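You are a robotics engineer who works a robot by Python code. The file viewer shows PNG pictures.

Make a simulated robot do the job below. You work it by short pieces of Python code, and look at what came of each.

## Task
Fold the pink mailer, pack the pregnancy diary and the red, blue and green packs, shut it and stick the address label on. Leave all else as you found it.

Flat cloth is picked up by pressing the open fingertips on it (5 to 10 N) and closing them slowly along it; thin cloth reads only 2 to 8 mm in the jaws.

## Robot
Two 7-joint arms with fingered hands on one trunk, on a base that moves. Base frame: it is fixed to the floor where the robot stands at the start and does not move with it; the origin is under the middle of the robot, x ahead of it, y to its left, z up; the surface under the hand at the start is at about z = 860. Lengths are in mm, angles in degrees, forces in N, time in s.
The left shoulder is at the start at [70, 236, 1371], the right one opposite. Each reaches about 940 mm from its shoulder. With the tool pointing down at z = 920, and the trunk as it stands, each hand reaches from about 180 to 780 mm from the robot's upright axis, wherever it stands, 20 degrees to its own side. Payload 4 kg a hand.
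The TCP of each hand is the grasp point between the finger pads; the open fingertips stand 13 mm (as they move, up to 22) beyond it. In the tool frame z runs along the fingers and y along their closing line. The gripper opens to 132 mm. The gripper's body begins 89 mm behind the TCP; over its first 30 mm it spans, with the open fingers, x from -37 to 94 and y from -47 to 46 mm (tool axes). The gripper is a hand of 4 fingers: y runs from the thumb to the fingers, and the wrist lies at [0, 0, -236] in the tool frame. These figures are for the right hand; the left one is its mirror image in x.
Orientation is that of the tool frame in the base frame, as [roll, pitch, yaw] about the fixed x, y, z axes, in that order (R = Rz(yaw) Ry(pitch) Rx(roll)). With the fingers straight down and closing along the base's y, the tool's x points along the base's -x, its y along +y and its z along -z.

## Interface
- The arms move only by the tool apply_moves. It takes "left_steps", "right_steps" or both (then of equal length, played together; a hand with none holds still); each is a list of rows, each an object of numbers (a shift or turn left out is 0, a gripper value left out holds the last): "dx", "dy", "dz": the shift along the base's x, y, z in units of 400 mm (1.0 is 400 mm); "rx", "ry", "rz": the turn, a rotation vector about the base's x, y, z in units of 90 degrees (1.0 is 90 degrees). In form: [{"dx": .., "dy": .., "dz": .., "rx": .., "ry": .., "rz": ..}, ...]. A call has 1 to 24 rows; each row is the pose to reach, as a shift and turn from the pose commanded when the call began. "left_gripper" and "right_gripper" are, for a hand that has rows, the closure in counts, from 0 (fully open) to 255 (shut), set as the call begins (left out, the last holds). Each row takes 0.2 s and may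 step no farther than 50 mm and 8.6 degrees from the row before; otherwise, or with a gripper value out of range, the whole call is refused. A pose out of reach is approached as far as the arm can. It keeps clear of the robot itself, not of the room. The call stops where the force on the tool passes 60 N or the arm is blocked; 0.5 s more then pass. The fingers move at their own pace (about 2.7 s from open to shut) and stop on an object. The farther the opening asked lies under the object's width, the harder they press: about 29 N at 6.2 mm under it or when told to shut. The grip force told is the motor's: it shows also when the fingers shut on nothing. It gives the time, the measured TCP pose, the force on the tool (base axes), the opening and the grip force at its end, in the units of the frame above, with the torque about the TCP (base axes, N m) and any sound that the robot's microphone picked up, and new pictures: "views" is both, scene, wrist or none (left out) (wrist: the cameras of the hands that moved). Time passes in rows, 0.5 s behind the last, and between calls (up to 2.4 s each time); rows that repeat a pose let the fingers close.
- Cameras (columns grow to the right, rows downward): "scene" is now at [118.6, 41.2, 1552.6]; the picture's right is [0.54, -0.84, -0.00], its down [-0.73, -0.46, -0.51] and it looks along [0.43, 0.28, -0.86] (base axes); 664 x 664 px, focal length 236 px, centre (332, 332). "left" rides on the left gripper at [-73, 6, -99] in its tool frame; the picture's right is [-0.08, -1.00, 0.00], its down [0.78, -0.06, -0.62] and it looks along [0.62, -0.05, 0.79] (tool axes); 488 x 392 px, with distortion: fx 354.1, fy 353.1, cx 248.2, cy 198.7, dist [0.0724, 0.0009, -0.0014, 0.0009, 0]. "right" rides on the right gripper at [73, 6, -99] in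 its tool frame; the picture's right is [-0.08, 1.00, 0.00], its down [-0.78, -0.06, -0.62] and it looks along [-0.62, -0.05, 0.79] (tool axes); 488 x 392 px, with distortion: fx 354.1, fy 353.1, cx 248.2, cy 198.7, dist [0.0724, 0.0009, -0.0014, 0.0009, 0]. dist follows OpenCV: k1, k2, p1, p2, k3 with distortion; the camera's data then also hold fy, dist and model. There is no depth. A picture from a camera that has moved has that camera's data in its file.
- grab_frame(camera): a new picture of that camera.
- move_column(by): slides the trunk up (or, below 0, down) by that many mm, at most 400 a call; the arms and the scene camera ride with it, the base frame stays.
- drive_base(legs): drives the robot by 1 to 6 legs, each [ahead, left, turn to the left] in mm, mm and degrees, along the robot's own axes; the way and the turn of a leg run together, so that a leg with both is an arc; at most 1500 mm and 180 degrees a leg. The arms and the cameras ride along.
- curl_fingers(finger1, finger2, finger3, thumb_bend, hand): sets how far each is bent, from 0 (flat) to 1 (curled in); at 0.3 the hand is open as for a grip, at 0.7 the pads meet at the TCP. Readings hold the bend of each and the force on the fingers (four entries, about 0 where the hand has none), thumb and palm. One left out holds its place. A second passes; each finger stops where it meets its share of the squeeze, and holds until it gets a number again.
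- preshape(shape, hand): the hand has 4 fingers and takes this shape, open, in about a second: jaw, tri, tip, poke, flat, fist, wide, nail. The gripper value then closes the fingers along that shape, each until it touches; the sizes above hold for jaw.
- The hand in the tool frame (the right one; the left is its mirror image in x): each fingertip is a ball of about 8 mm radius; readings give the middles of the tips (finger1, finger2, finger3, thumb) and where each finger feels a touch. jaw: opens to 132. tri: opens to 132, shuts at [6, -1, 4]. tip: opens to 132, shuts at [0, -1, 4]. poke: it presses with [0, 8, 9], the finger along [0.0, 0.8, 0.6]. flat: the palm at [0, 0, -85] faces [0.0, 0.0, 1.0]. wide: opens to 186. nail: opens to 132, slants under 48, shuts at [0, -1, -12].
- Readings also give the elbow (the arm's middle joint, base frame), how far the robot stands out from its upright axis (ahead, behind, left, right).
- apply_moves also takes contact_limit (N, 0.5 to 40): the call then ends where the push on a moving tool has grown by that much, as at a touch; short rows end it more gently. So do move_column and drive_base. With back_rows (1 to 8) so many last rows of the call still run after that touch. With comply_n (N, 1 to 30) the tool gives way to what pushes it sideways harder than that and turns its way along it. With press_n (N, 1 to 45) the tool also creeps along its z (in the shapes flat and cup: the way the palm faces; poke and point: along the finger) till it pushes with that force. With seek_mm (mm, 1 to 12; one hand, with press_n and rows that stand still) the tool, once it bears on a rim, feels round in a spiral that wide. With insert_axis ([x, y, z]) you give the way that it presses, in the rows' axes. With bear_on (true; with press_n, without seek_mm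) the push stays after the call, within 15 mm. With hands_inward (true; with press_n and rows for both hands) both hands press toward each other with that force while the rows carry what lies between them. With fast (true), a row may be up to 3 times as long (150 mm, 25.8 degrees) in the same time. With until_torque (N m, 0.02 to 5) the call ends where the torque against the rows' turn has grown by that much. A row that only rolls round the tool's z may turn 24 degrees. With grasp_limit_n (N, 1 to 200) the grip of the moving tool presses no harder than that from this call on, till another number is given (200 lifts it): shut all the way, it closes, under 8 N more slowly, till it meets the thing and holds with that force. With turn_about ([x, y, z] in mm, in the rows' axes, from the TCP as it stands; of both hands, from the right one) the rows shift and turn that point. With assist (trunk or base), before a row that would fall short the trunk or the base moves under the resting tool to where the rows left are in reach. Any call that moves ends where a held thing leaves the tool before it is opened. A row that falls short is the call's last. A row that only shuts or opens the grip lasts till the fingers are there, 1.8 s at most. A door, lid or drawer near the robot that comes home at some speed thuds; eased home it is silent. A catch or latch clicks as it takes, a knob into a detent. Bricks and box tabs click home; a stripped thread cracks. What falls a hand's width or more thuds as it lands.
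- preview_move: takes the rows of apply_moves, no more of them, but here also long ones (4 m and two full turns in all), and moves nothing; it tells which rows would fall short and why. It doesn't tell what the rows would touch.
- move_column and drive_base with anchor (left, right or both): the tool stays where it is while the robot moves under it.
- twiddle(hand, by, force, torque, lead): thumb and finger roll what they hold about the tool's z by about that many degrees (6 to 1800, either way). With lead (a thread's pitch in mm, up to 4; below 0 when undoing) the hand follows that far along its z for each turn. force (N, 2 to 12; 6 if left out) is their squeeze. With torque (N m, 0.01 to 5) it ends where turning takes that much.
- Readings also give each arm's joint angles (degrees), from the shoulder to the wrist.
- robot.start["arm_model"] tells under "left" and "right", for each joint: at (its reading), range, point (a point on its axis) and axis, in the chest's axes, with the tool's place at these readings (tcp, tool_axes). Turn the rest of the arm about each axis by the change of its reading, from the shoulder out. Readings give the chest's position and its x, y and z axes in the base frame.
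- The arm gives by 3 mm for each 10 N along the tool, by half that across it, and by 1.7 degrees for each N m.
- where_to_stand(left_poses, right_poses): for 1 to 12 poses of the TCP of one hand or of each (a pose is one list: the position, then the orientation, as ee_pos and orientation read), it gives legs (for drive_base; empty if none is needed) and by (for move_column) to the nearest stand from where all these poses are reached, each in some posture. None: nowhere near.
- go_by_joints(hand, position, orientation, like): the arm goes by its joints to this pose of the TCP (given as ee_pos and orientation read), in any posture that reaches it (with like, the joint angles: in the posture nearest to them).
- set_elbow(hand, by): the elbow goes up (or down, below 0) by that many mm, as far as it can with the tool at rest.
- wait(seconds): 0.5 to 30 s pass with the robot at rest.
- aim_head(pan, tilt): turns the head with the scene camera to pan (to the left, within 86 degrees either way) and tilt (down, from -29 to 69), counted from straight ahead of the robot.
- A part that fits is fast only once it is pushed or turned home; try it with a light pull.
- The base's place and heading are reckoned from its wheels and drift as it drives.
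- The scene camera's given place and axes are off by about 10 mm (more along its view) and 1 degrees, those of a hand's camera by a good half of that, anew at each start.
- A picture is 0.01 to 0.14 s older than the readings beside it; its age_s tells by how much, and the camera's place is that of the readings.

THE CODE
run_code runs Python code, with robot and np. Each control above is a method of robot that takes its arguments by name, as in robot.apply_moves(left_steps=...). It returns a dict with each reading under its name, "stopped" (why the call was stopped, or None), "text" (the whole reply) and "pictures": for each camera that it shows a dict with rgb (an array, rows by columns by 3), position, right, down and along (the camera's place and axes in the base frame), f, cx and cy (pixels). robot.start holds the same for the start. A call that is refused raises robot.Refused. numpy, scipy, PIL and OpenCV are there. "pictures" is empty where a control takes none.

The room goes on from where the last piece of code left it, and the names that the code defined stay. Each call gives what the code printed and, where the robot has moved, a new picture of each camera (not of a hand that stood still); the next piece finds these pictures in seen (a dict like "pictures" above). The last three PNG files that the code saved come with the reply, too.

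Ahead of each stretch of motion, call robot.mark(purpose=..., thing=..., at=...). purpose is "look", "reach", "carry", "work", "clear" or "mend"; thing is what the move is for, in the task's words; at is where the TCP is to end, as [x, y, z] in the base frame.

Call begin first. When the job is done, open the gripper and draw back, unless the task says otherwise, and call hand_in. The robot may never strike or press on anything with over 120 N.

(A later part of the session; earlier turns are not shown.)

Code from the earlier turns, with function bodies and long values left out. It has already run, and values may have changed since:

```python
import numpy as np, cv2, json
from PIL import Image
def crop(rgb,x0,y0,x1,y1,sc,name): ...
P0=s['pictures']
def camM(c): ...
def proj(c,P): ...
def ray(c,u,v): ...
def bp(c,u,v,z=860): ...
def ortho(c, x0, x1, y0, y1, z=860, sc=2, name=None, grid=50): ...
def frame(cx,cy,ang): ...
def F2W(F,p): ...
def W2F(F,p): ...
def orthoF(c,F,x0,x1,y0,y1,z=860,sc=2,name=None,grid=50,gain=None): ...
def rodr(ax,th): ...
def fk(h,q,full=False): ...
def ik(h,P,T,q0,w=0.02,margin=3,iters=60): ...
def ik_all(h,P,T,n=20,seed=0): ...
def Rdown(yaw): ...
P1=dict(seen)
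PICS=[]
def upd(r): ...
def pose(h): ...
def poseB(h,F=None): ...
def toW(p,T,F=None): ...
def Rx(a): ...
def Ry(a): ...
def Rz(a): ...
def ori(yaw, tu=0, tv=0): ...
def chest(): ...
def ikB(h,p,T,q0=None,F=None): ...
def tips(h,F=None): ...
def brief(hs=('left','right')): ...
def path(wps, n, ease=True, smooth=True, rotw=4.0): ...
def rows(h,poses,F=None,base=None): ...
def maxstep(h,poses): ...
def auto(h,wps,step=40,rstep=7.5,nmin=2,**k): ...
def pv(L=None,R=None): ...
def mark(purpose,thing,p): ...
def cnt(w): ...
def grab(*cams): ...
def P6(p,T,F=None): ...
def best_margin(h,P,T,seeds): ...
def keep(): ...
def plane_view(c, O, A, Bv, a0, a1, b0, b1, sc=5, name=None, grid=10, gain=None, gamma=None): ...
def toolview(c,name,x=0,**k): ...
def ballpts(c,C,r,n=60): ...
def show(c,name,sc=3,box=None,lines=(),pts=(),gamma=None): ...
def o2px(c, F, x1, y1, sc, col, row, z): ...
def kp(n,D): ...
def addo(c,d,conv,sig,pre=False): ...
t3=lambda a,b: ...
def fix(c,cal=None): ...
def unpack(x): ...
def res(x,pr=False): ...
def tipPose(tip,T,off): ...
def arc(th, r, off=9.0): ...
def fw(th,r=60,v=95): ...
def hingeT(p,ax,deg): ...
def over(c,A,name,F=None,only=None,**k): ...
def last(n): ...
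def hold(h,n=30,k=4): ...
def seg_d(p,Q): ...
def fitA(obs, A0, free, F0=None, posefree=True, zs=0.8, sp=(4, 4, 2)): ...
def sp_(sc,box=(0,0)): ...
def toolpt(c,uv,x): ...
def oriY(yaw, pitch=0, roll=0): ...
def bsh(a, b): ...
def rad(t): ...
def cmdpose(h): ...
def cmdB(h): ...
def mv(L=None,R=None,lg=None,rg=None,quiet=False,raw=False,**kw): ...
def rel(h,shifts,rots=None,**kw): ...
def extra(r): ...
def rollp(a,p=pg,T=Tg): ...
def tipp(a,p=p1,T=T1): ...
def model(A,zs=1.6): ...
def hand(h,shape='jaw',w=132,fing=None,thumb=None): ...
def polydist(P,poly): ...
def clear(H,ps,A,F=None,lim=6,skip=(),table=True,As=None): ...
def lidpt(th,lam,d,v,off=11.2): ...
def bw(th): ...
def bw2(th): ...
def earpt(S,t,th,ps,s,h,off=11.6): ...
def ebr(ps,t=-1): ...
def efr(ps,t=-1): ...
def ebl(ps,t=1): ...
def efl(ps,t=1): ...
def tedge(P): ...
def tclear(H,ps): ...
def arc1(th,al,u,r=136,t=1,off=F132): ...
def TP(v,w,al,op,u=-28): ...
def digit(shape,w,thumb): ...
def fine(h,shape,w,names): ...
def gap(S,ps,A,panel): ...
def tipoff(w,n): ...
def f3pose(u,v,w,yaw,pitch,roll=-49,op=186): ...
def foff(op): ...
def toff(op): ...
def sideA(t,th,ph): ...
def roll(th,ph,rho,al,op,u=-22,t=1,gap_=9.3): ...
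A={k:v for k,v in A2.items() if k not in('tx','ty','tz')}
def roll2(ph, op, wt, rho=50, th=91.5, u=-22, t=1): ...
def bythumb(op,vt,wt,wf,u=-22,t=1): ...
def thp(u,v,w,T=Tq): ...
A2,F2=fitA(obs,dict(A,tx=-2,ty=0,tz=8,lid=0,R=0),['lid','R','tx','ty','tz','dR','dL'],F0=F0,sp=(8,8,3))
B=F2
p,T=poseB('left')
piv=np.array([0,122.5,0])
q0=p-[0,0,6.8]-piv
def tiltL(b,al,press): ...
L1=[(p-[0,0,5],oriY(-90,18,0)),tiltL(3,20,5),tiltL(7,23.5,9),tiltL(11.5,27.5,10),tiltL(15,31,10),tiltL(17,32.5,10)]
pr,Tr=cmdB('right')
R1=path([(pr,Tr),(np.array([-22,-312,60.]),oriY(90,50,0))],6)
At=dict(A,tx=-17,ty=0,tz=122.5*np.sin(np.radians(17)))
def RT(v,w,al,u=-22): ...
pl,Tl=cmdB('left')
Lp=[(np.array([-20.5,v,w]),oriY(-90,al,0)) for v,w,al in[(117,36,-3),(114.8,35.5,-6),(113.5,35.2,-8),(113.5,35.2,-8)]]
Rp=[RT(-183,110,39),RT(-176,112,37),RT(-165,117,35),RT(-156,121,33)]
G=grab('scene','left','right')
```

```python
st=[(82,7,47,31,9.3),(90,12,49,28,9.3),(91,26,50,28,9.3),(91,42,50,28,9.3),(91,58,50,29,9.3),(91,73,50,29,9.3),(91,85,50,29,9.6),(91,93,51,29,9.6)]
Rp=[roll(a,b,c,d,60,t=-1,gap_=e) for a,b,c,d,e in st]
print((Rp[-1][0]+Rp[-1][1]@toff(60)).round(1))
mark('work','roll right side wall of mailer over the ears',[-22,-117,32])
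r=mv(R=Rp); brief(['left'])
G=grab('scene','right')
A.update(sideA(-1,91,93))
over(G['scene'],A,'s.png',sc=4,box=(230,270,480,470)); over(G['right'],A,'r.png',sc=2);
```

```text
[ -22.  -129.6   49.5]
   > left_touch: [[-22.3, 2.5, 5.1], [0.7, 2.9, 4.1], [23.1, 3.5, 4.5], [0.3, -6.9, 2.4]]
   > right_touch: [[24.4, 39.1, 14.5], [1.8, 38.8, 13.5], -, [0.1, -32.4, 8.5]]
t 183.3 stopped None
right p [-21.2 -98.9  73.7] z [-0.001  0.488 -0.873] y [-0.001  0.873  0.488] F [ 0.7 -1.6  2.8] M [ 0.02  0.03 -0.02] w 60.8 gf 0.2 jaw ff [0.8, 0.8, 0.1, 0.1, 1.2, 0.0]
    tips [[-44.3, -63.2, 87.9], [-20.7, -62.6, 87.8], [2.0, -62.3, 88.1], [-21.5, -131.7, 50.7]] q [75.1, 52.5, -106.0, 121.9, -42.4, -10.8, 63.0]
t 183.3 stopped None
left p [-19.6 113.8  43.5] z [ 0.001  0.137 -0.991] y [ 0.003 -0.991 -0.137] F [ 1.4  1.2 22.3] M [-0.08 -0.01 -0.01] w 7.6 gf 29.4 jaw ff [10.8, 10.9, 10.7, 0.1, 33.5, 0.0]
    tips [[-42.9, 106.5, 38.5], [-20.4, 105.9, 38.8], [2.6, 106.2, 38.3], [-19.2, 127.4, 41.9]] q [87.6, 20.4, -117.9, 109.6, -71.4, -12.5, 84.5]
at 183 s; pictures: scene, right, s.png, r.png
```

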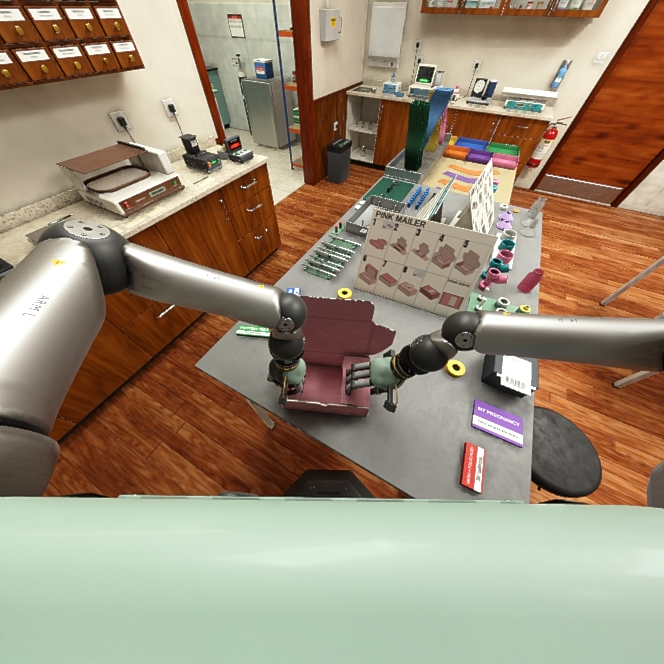

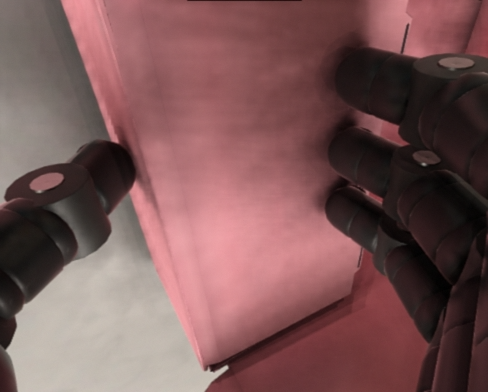

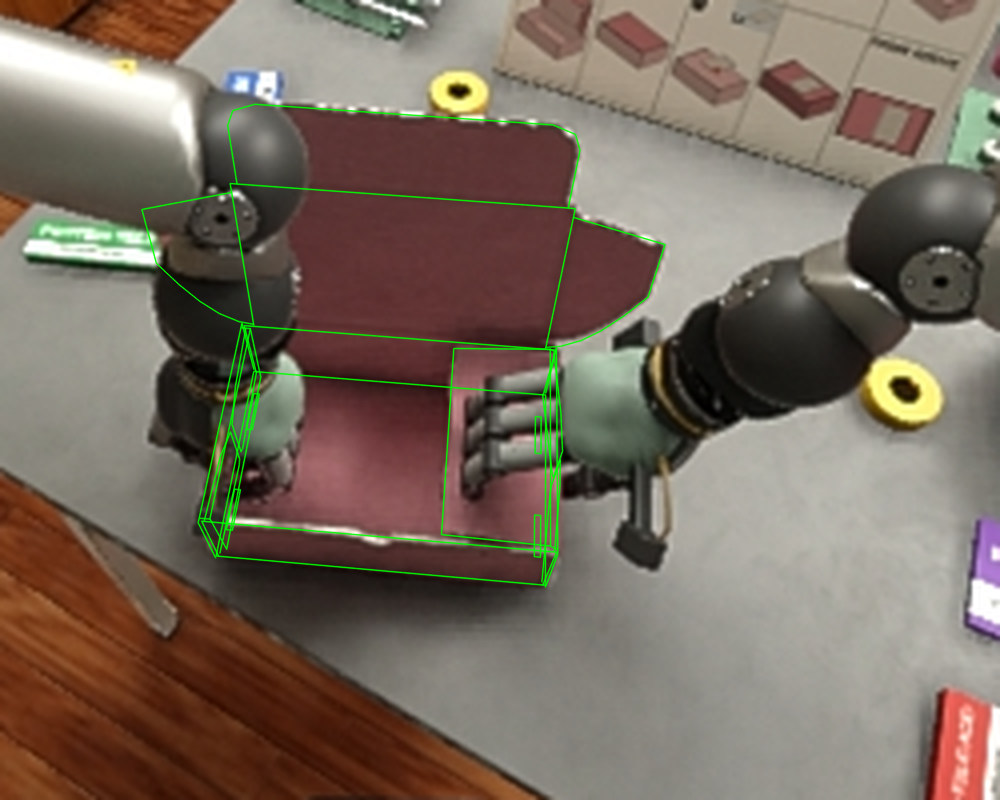

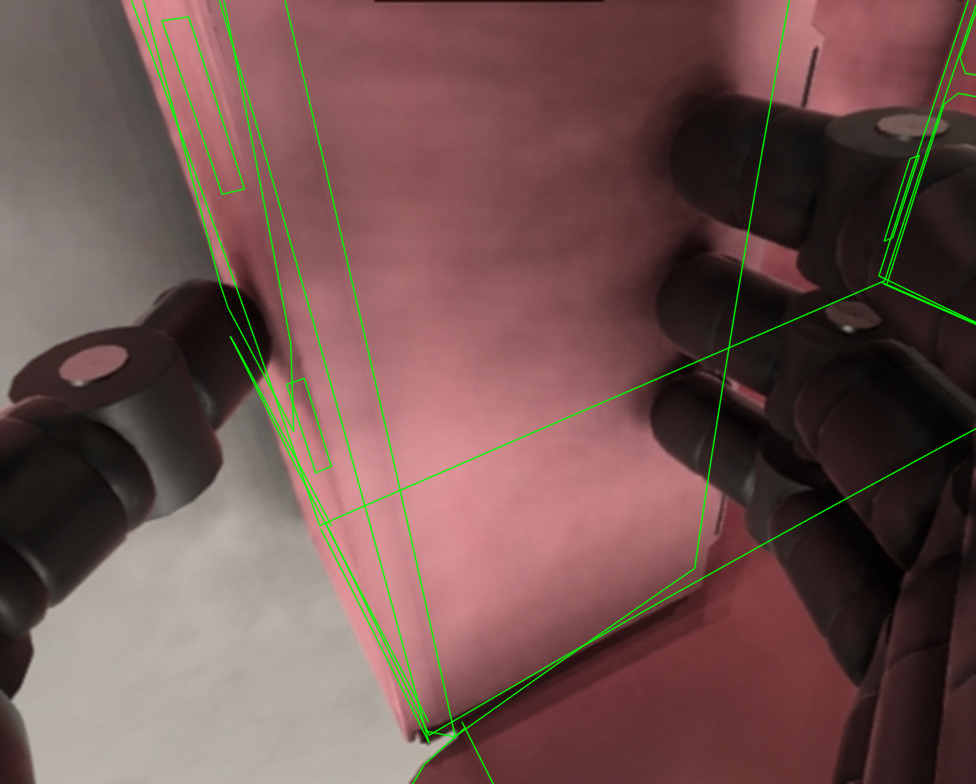

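```python
ops=np.linspace(57,28,10)
def rr_(op): 
    al=np.interp(op,[28,30,36,42,48,54,60],[1.5,2,5,9.5,16,24,29]); wt=np.interp(op,[28,36,42,48,54,60],[35.5,38,41,44,47,50])
    return tipPose([-22,-131.5,wt],oriY(90,al,0),toff(op))
Rp=[rr_(o) for o in ops]
print([(p+T@foff(o)).round().tolist() for (p,T),o in zip(Rp,ops)])
r=mv(R=Rp,rg=cnt(28),grasp_limit_n=18); brief(['left'])
G=grab('scene','right')
A.update(sideA(-1,90,155))
over(G['scene'],A,'s.png',sc=4,box=(230,270,480,470)); show(G['right'],'r.png',sc=2,gamma=0.75);
```

```text
[[-22.0, -66.0, 81.0], [-22.0, -67.0, 74.0], [-22.0, -68.0, 67.0], [-22.0, -70.0, 60.0], [-22.0, -72.0, 54.0], [-22.0, -74.0, 48.0], [-22.0, -77.0, 44.0], [-22.0, -80.0, 40.0], [-22.0, -83.0, 38.0], [-22.0, -86.0, 36.0]]
   > left_touch: [[-23.9, 2.9, 5.1], [-0.5, 3.0, 3.9], [22.9, 3.3, 4.9], [-0.8, -6.7, 1.5]]
   > right_touch: [[22.8, 18.8, 7.7], [-0.2, 18.2, 8.1], [-23.3, 18.7, 8.1], [-0.7, -15.8, 2.3]]
t 185.8 stopped None
right p [ -18.9 -106.8   40.1] z [ 0.002  0.028 -1.   ] y [-0.005  1.     0.028] F [-1.   2.1  2.3] M [0.04 0.02 0.02] w 35.4 gf 5.4 jaw ff [1.2, 0.8, 0.7, 0.1, 0.8, 0.0]
    tips [[-41.9, -83.4, 35.9], [-18.8, -82.3, 35.6], [4.4, -82.9, 35.6], [-18.6, -131.6, 37.7]] q [81.0, 27.9, -110.2, 113.6, -68.8, -17.2, 87.8]
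t 185.8 stopped None
left p [-19.7 113.8  43.5] z [ 0.003  0.136 -0.991] y [ 0.002 -0.991 -0.136] F [ 1.6 -0.8 21.1] M [-0.1  -0.04 -0.02] w 7.6 gf 29.1 jaw ff [11.1, 11.1, 11.0, 0.1, 33.0, 0.1]
    tips [[-43.0, 106.6, 38.5], [-20.5, 106.0, 38.8], [2.5, 106.2, 38.4], [-19.3, 127.5, 41.8]] q [87.5, 20.3, -117.9, 109.5, -71.3, -12.5, 84.5]
at 186 s; pictures: scene, right, s.png, r.png
```

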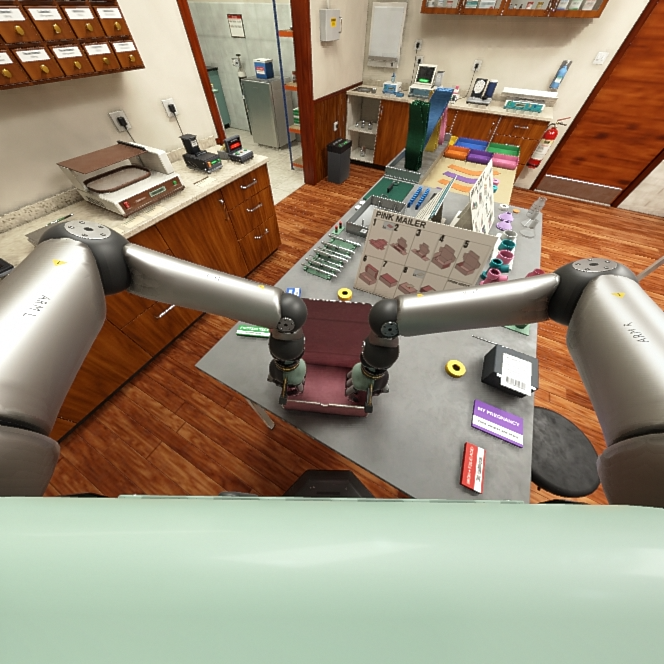

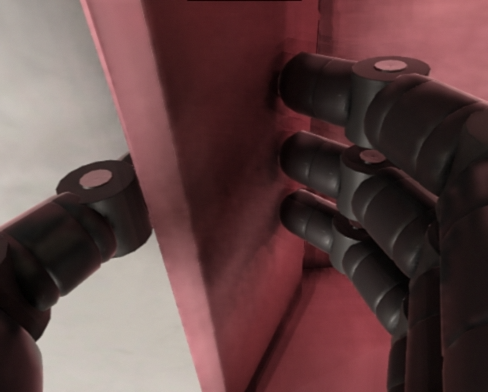

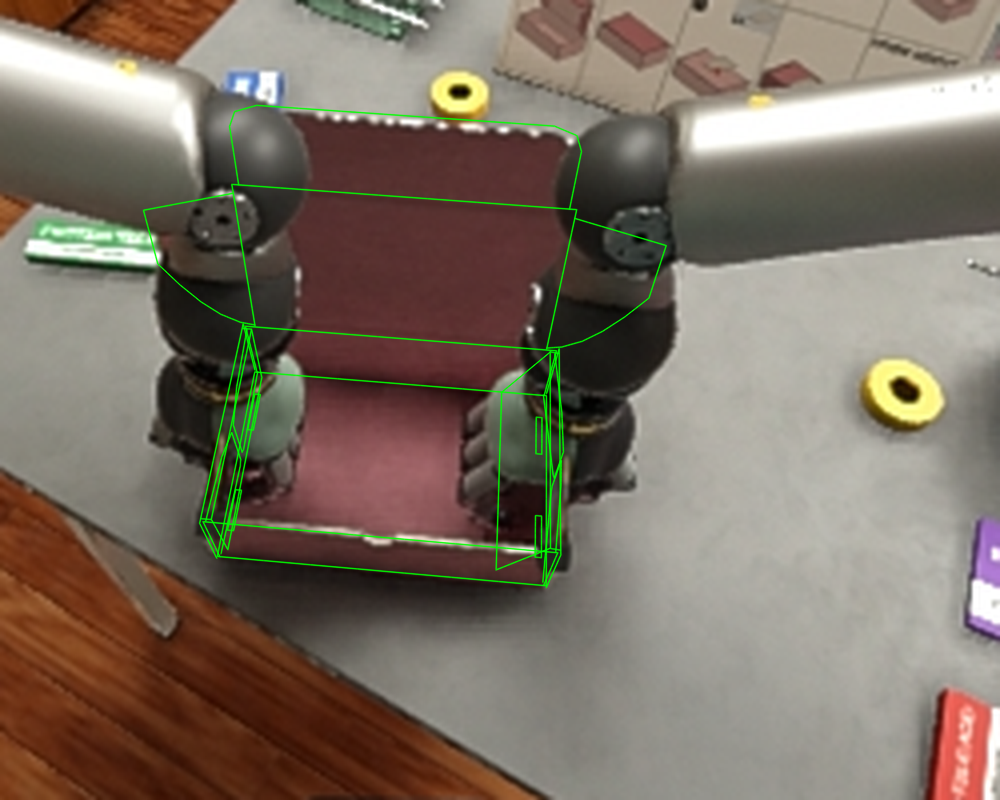

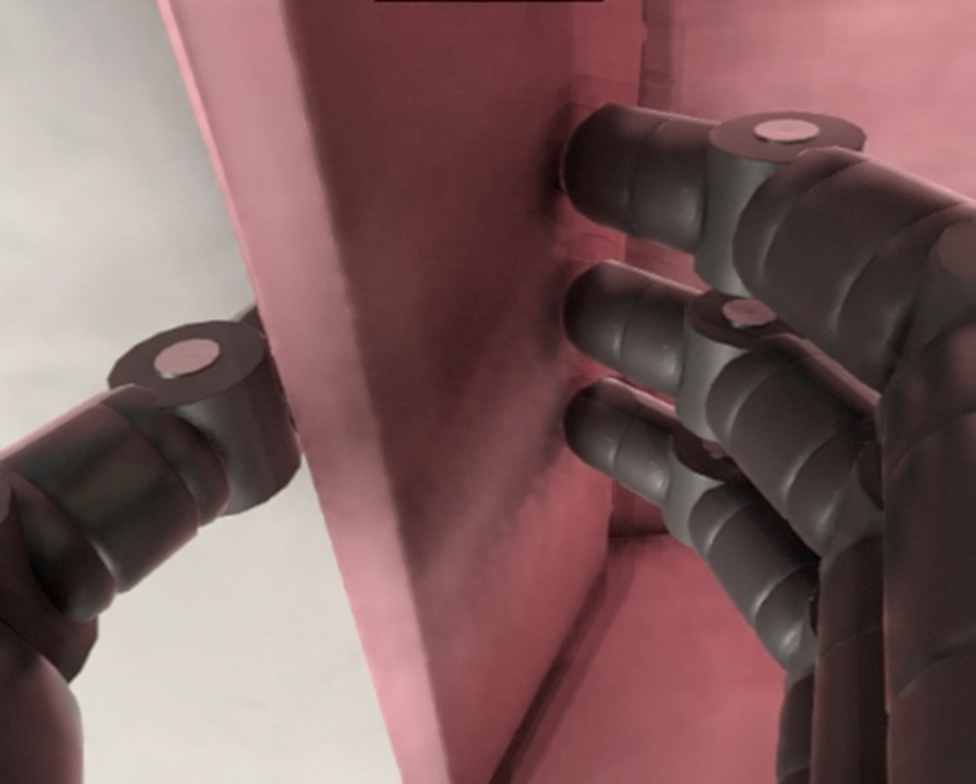

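```python
sched=[(33,2),(30,3),(27,4.5),(24,6),(22,7.5),(19,8.5),(16,9),(13,9),(10,9),(8,9),(7,9)]
Rp=[tipPose([-20,-131.3,36.8],oriY(90,al,0),toff(op)) for op,al in sched]
r=mv(R=Rp,rg=255,grasp_limit_n=40); brief(['left'])
G=grab('right')
show(G['right'],'r.png',sc=2,gamma=0.75);
```

```text
> left_touch: [[-23.3, 1.6, 4.7], [-0.5, 2.8, 3.7], [22.8, 2.9, 5.1], [0.7, -6.5, 2.1]]
   > right_touch: [[23.6, 4.9, 1.8], [-0.5, 4.3, 2.2], [-23.1, 5.2, 1.0], [0.9, -4.9, 1.3]]
t 189.5 stopped None
right p [ -22.2 -117.9   42.2] z [ 0.001  0.151 -0.988] y [0.006 0.988 0.151] F [1.4 1.2 0. ] M [-0.02  0.02 -0.04] w 16.8 gf 29.0 jaw ff [7.2, 6.5, 6.3, 0.1, 18.5, 0.1]
    tips [[-45.0, -107.0, 40.9], [-22.3, -107.7, 41.1], [0.8, -108.4, 41.4], [-22.2, -129.9, 41.0]] q [79.4, 37.1, -109.2, 117.5, -61.5, -18.0, 80.1]
t 189.5 stopped None
left p [-20.1 114.4  42.4] z [ 0.001  0.137 -0.991] y [ 0.003 -0.991 -0.137] F [ 0.1  2.  21.7] M [-0.11 -0.   -0.02] w 7.6 gf 28.7 jaw ff [10.6, 10.9, 11.1, 0.1, 33.6, 0.0]
    tips [[-43.1, 107.7, 37.6], [-20.9, 106.6, 37.7], [2.1, 106.8, 37.2], [-19.8, 128.1, 40.8]] q [87.6, 20.4, -117.9, 109.6, -71.3, -12.6, 84.5]
at 190 s; pictures: scene, right, r.png
```

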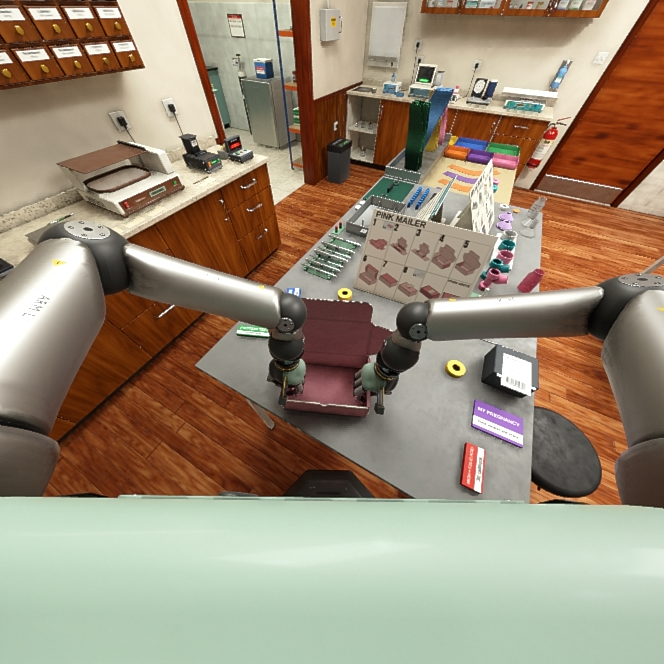

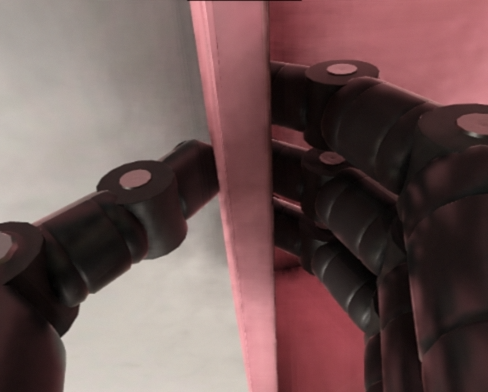

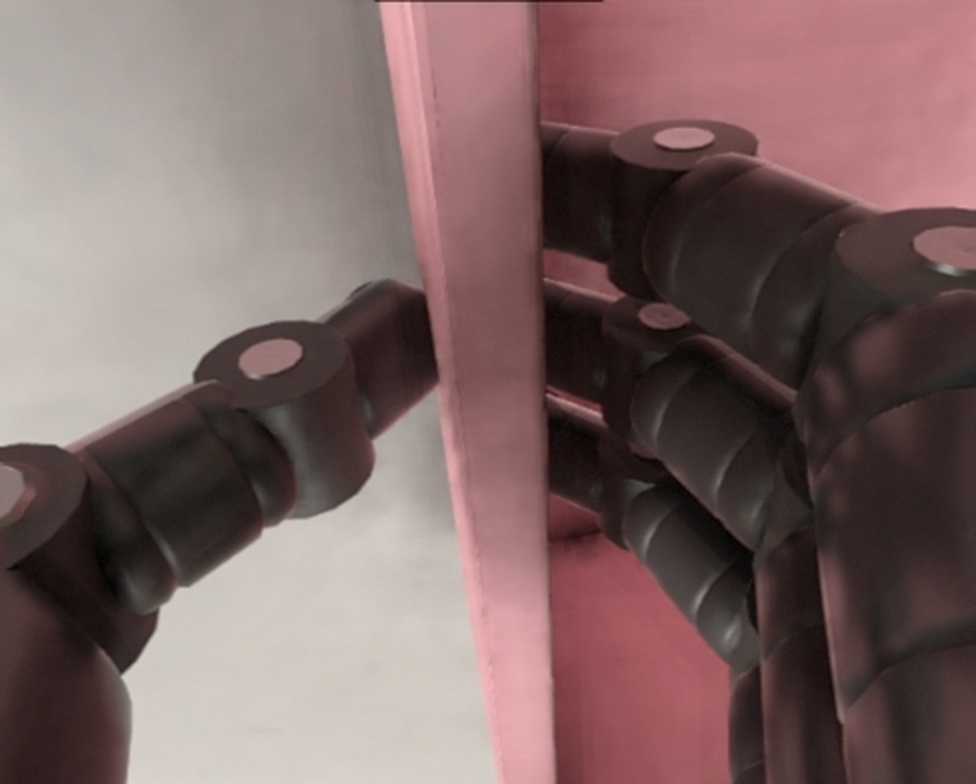

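```python
Rp=[(np.array([-22,-v,w]),oriY(90,al,0)) for v,w,al in[(118.3,38.5,5),(118.5,34.5,0),(118.5,31,-4),(118.3,28.5,-8),(118.2,27.5,-9),(118.2,27.5,-9)]]
r=mv(R=Rp); brief(['left'])
G=grab('scene','right')
A.update(sideA(-1,90,180))
over(G['scene'],A,'s.png',sc=4,box=(230,270,480,470)); show(G['right'],'r.png',sc=2,gamma=0.7);
```

```text
> left_touch: [[-22.8, 2.6, 4.7], [-0.3, 3.1, 4.1], [23.0, 2.7, 5.5], [0.0, -6.7, 2.3]]
   > right_touch: [[22.8, 4.6, 2.9], [0.1, 3.8, 3.0], [-23.5, 2.7, 3.5], [-0.1, -5.5, -1.7]]
   > heard: click, click
t 190.9 stopped None
right p [ -22.1 -116.7   36.2] z [-0.    -0.153 -0.988] y [ 0.001  0.988 -0.153] F [-1.7  1.6 20.9] M [0.15 0.02 0.01] w 17.6 gf 29.1 jaw ff [8.9, 8.8, 8.6, 0.0, 24.7, 0.0]
    tips [[-44.7, -107.7, 33.0], [-22.2, -108.5, 32.6], [1.6, -108.5, 33.8], [-21.6, -129.2, 37.4]] q [85.3, 17.3, -117.1, 109.0, -73.1, -12.6, 96.0]
t 190.9 stopped None
left p [-20.  113.7  44.2] z [ 0.003  0.137 -0.991] y [ 0.003 -0.991 -0.137] F [ 3.  -1.1 20.9] M [-0.08 -0.02 -0.03] w 7.6 gf 29.2 jaw ff [10.7, 11.0, 11.2, 0.1, 32.2, 0.1]
    tips [[-43.1, 105.9, 39.3], [-20.8, 105.9, 39.5], [2.2, 106.1, 39.1], [-19.7, 127.4, 42.6]] q [87.4, 20.2, -117.9, 109.3, -71.2, -12.6, 84.3]
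at 191 s; pictures: scene, right, s.png, r.png
```

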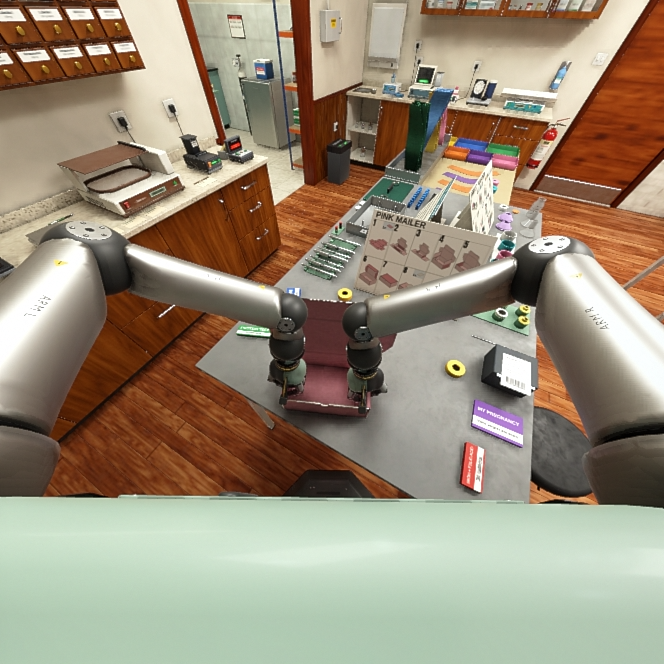

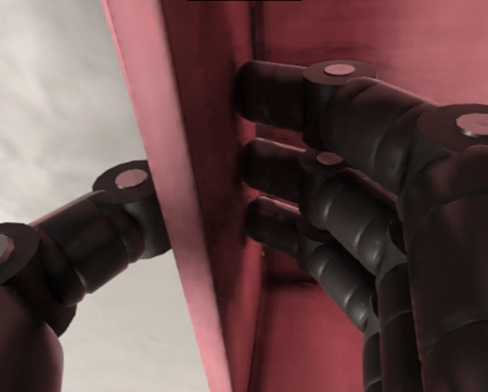

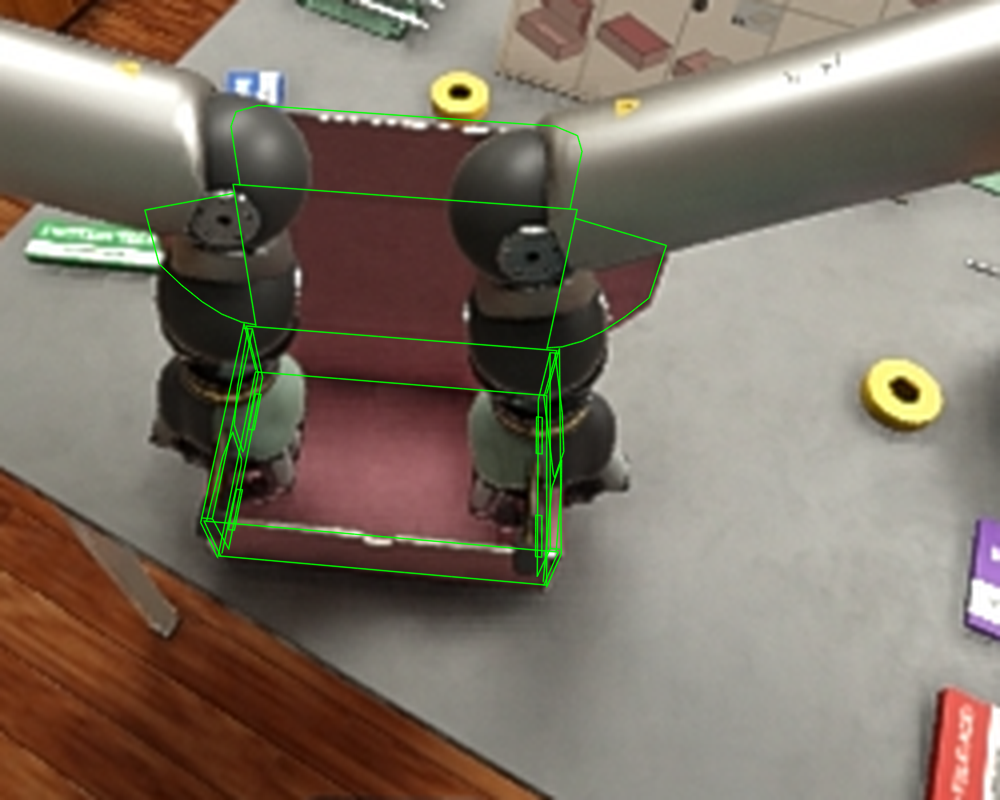

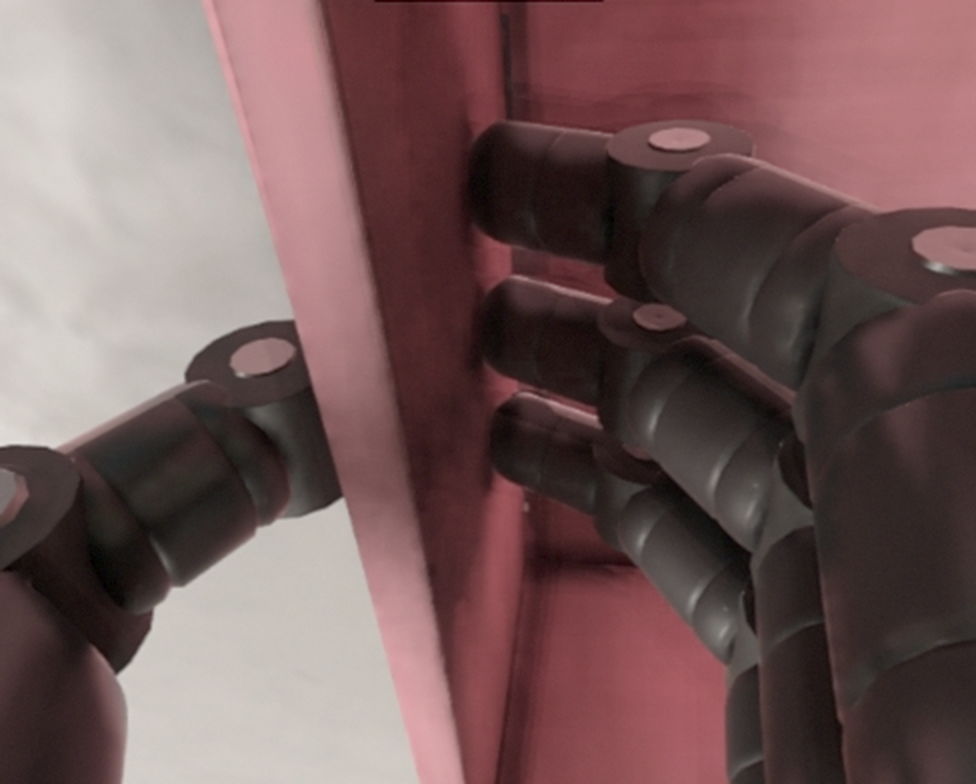

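```python
print(len(PICS), B)
cs=G['scene']
show(cs,'a.png',sc=8,box=(440,330,550,505))
show(cs,'b.png',sc=10,box=(225,275,320,350))
print([(i,c['name']) for i,c in enumerate(PICS)][-40:])
```

```text
170 {'o': array([273.26766151, 346.79755598, 861.        ]), 'R': array([[ 0.79826137, -0.6023112 ,  0.        ],
       [ 0.6023112 ,  0.79826137,  0.        ],
       [ 0.        ,  0.        ,  1.        ]]), 'ang': np.float64(37.03560514430406)}
[(130, 'right'), (131, 'scene'), (132, 'left'), (133, 'right'), (134, 'scene'), (135, 'left'), (136, 'right'), (137, 'scene'), (138, 'left'), (139, 'right'), (140, 'scene'), (141, 'left'), (142, 'right'), (143, 'scene'), (144, 'right'), (145, 'scene'), (146, 'left'), (147, 'right'), (148, 'scene'), (149, 'left'), (150, 'right'), (151, 'scene'), (152, 'left'), (153, 'right'), (154, 'scene'), (155, 'left'), (156, 'right'), (157, 'scene'), (158, 'left'), (159, 'right'), (160, 'scene'), (161, 'left'), (162, 'right'), (163, 'scene'), (164, 'right'), (165, 'scene'), (166, 'right'), (167, 'right'), (168, 'scene'), (169, 'right')]
at 191 s; pictures: a.png, b.png
```

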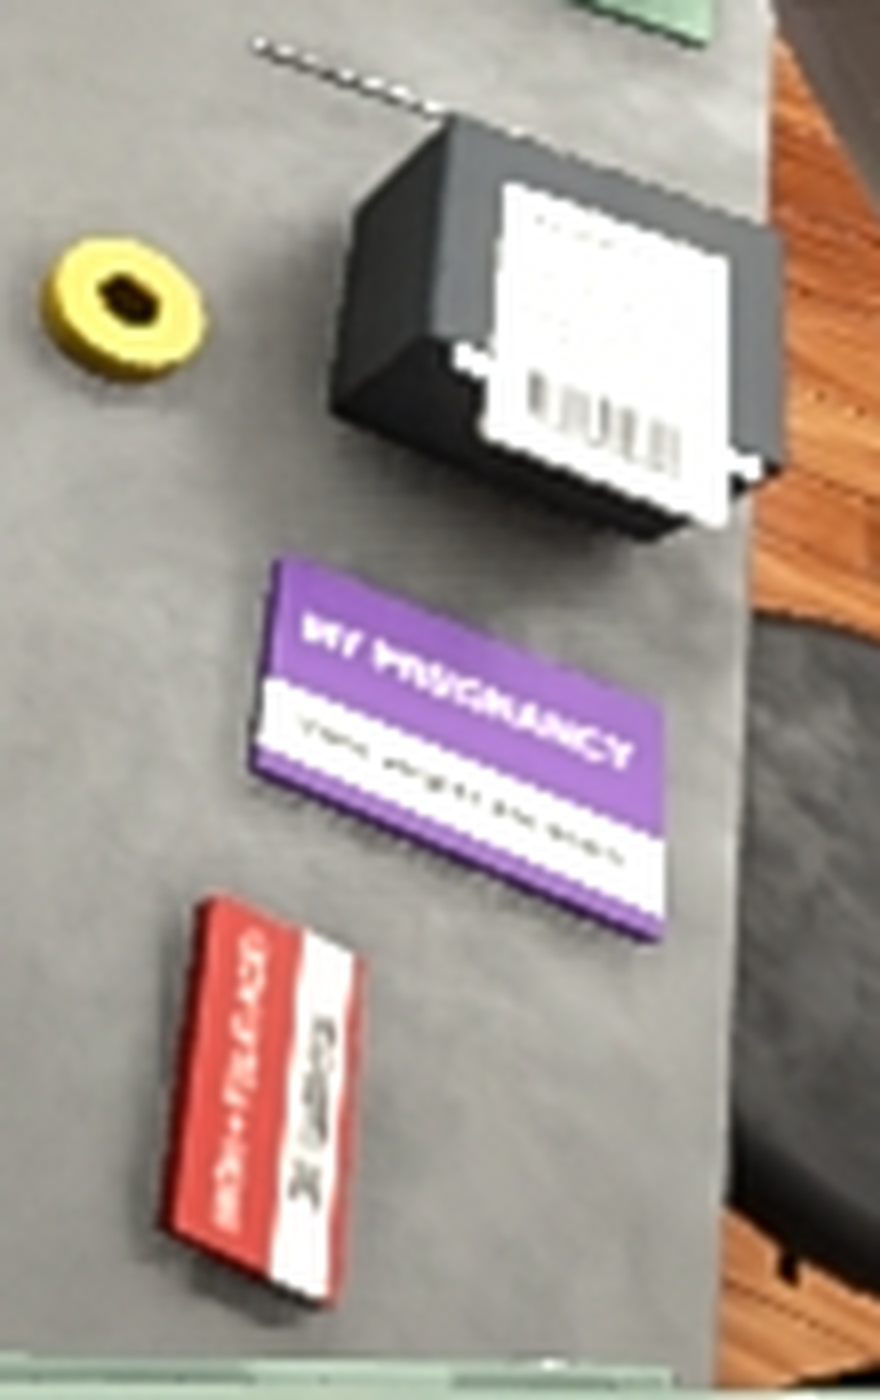

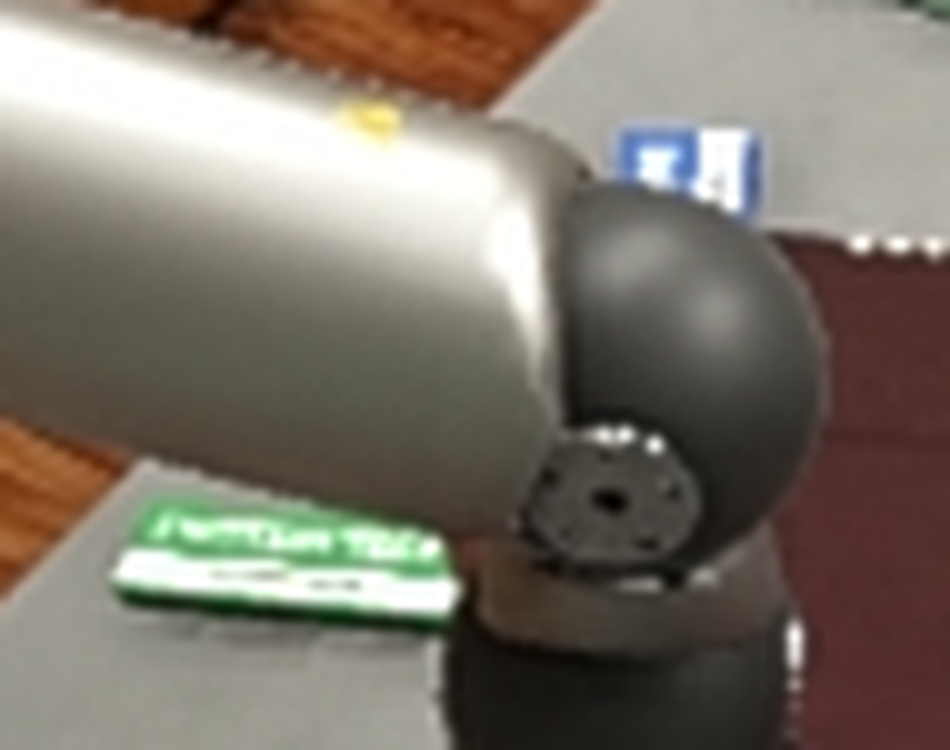

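```python
def vis(c,Pw):
    cc=fix(c); d=(np.asarray(Pw)-cc['position']); 
    if d@cc['along']<20: return None
    q=proj(cc,np.asarray(Pw,float)); H,W=c['rgb'].shape[:2]
    return (q.round(),int(np.linalg.norm(d))) if 10<q[0]<W-10 and 10<q[1]<H-10 and abs(d@cc['right'])<d@cc['along'] else None
for n,Pw in dict(blue=(445,715,870),green=(240,700,870),red=(355,-75,870),diary=(505,-80,870),label=(640,-50,930)).items():
    print(n,[(i,c['name'],vis(c,Pw)[0].tolist(),vis(c,Pw)[1]) for i,c in enumerate(PICS) if c['name']!='scene' and vis(c,Pw)])
print(type(P0),list(P0)[:5] if isinstance(P0,dict) else '', list(P1)[:5])
for i in range(108,130):
    if PICS[i]['name']=='scene': print(i,end=' ')
ims=[show(PICS[i],None,sc=5,box=(225,275,320,350)) for i in range(108,130) if PICS[i]['name']=='scene']
while len(ims)%3: ims.append(ims[0]*0)
Image.fromarray(np.vstack([np.hstack(ims[k:k+3]) for k in range(0,len(ims),3)])).save('a.png')
```

```text
blue [(36, 'right', [257.0, 379.0], 429), (38, 'right', [225.0, 315.0], 458), (41, 'right', [289.0, 324.0], 442), (45, 'right', [289.0, 324.0], 442), (47, 'right', [289.0, 324.0], 442), (51, 'right', [289.0, 324.0], 442), (53, 'right', [288.0, 325.0], 441), (56, 'right', [350.0, 316.0], 421), (58, 'right', [355.0, 352.0], 434), (61, 'right', [355.0, 353.0], 434), (63, 'right', [228.0, 302.0], 469), (66, 'right', [101.0, 250.0], 588), (68, 'right', [165.0, 283.0], 499), (71, 'right', [165.0, 283.0], 499), (81, 'right', [101.0, 259.0], 627), (153, 'right', [411.0, 200.0], 737), (156, 'right', [415.0, 207.0], 726), (159, 'right', [426.0, 239.0], 655), (162, 'right', [437.0, 259.0], 634), (164, 'right', [428.0, 310.0], 565)]
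green [(36, 'right', [426.0, 374.0], 520), (38, 'right', [376.0, 314.0], 534), (41, 'right', [451.0, 316.0], 534), (45, 'right', [451.0, 316.0], 534), (47, 'right', [451.0, 316.0], 534), (51, 'right', [451.0, 316.0], 534), (53, 'right', [451.0, 317.0], 533), (63, 'right', [375.0, 278.0], 535), (66, 'right', [233.0, 261.0], 605), (68, 'right', [304.0, 271.0], 556), (71, 'right', [304.0, 272.0], 556), (74, 'right', [29.0, 301.0], 648), (81, 'right', [220.0, 254.0], 679), (89, 'right', [114.0, 379.0], 587), (108, 'left', [412.0, 379.0], 408), (112, 'right', [72.0, 205.0], 619), (114, 'right', [99.0, 234.0], 578), (116, 'right', [85.0, 216.0], 578), (118, 'right', [84.0, 215.0], 580), (121, 'right', [84.0, 216.0], 576), (124, 'right', [84.0, 218.0], 577), (127, 'right', [84.0, 217.0], 578), (130, 'right', [82.0, 216.0], 579), (133, 'right', [84.0, 217.0], 577), (136, 'right', [84.0, 217.0], 579), (139, 'right', [82.0, 217.0], 580), (142, 'right', [82.0, 216.0], 579), (144, 'right', [94.0, 204.0], 619), (147, 'right', [97.0, 204.0], 619), (150, 'right', [117.0, 117.0], 586), (153, 'right', [460.0, 89.0], 754), (156, 'right', [464.0, 94.0], 736), (161, 'left', [440.0, 357.0], 377)]
red [(49, 'left', [126.0, 378.0], 538), (52, 'left', [126.0, 378.0], 538), (55, 'left', [124.0, 300.0], 569), (96, 'left', [113.0, 229.0], 741)]
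diary [(55, 'left', [201.0, 310.0], 658), (96, 'left', [178.0, 249.0], 805)]
label [(55, 'left', [268.0, 345.0], 722), (96, 'left', [227.0, 290.0], 849)]
<class 'dict'> ['scene', 'right', 'left'] ['scene', 'right', 'left']
110 113 115 117 119 122 125 128
at 191 s; pictures: a.png
```

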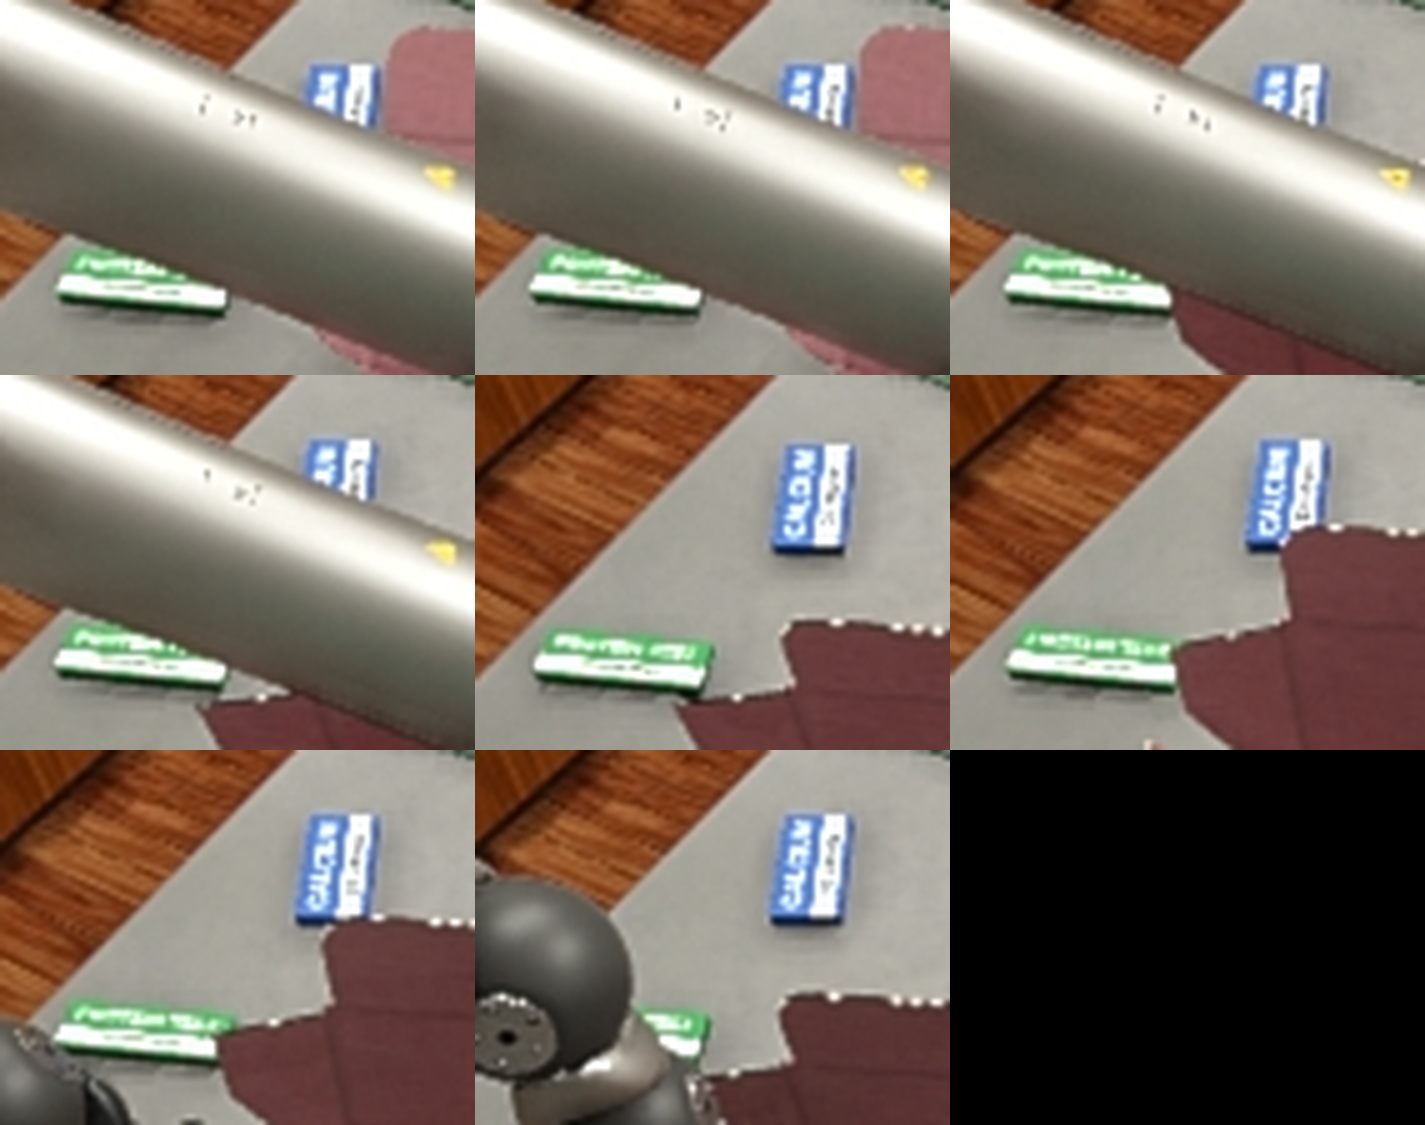

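```python
show(PICS[119],'a.png',sc=11,box=(230,280,310,345))
im1=show(PICS[36],None,sc=3,box=(180,320,488,392)); im2=show(PICS[63],None,sc=3,box=(150,240,458,360)); im3=show(PICS[55],None,sc=3,box=(60,240,368,392))
Image.fromarray(np.vstack([im1,im2,im3])).save('b.png')
c0=P0['scene']; c0['name']='scene'
for n,Pw in dict(red=(355,-75,870),diary=(505,-80,870),label=(640,-50,930)).items(): print(n,vis(c0,Pw))
show(c0,'c.png',sc=6,box=(370,250,530,430));
```

```text
red (array([411., 420.]), 727)
diary (array([432., 378.]), 789)
label (array([445., 331.]), 812)
at 191 s; pictures: a.png, b.png, c.png
```

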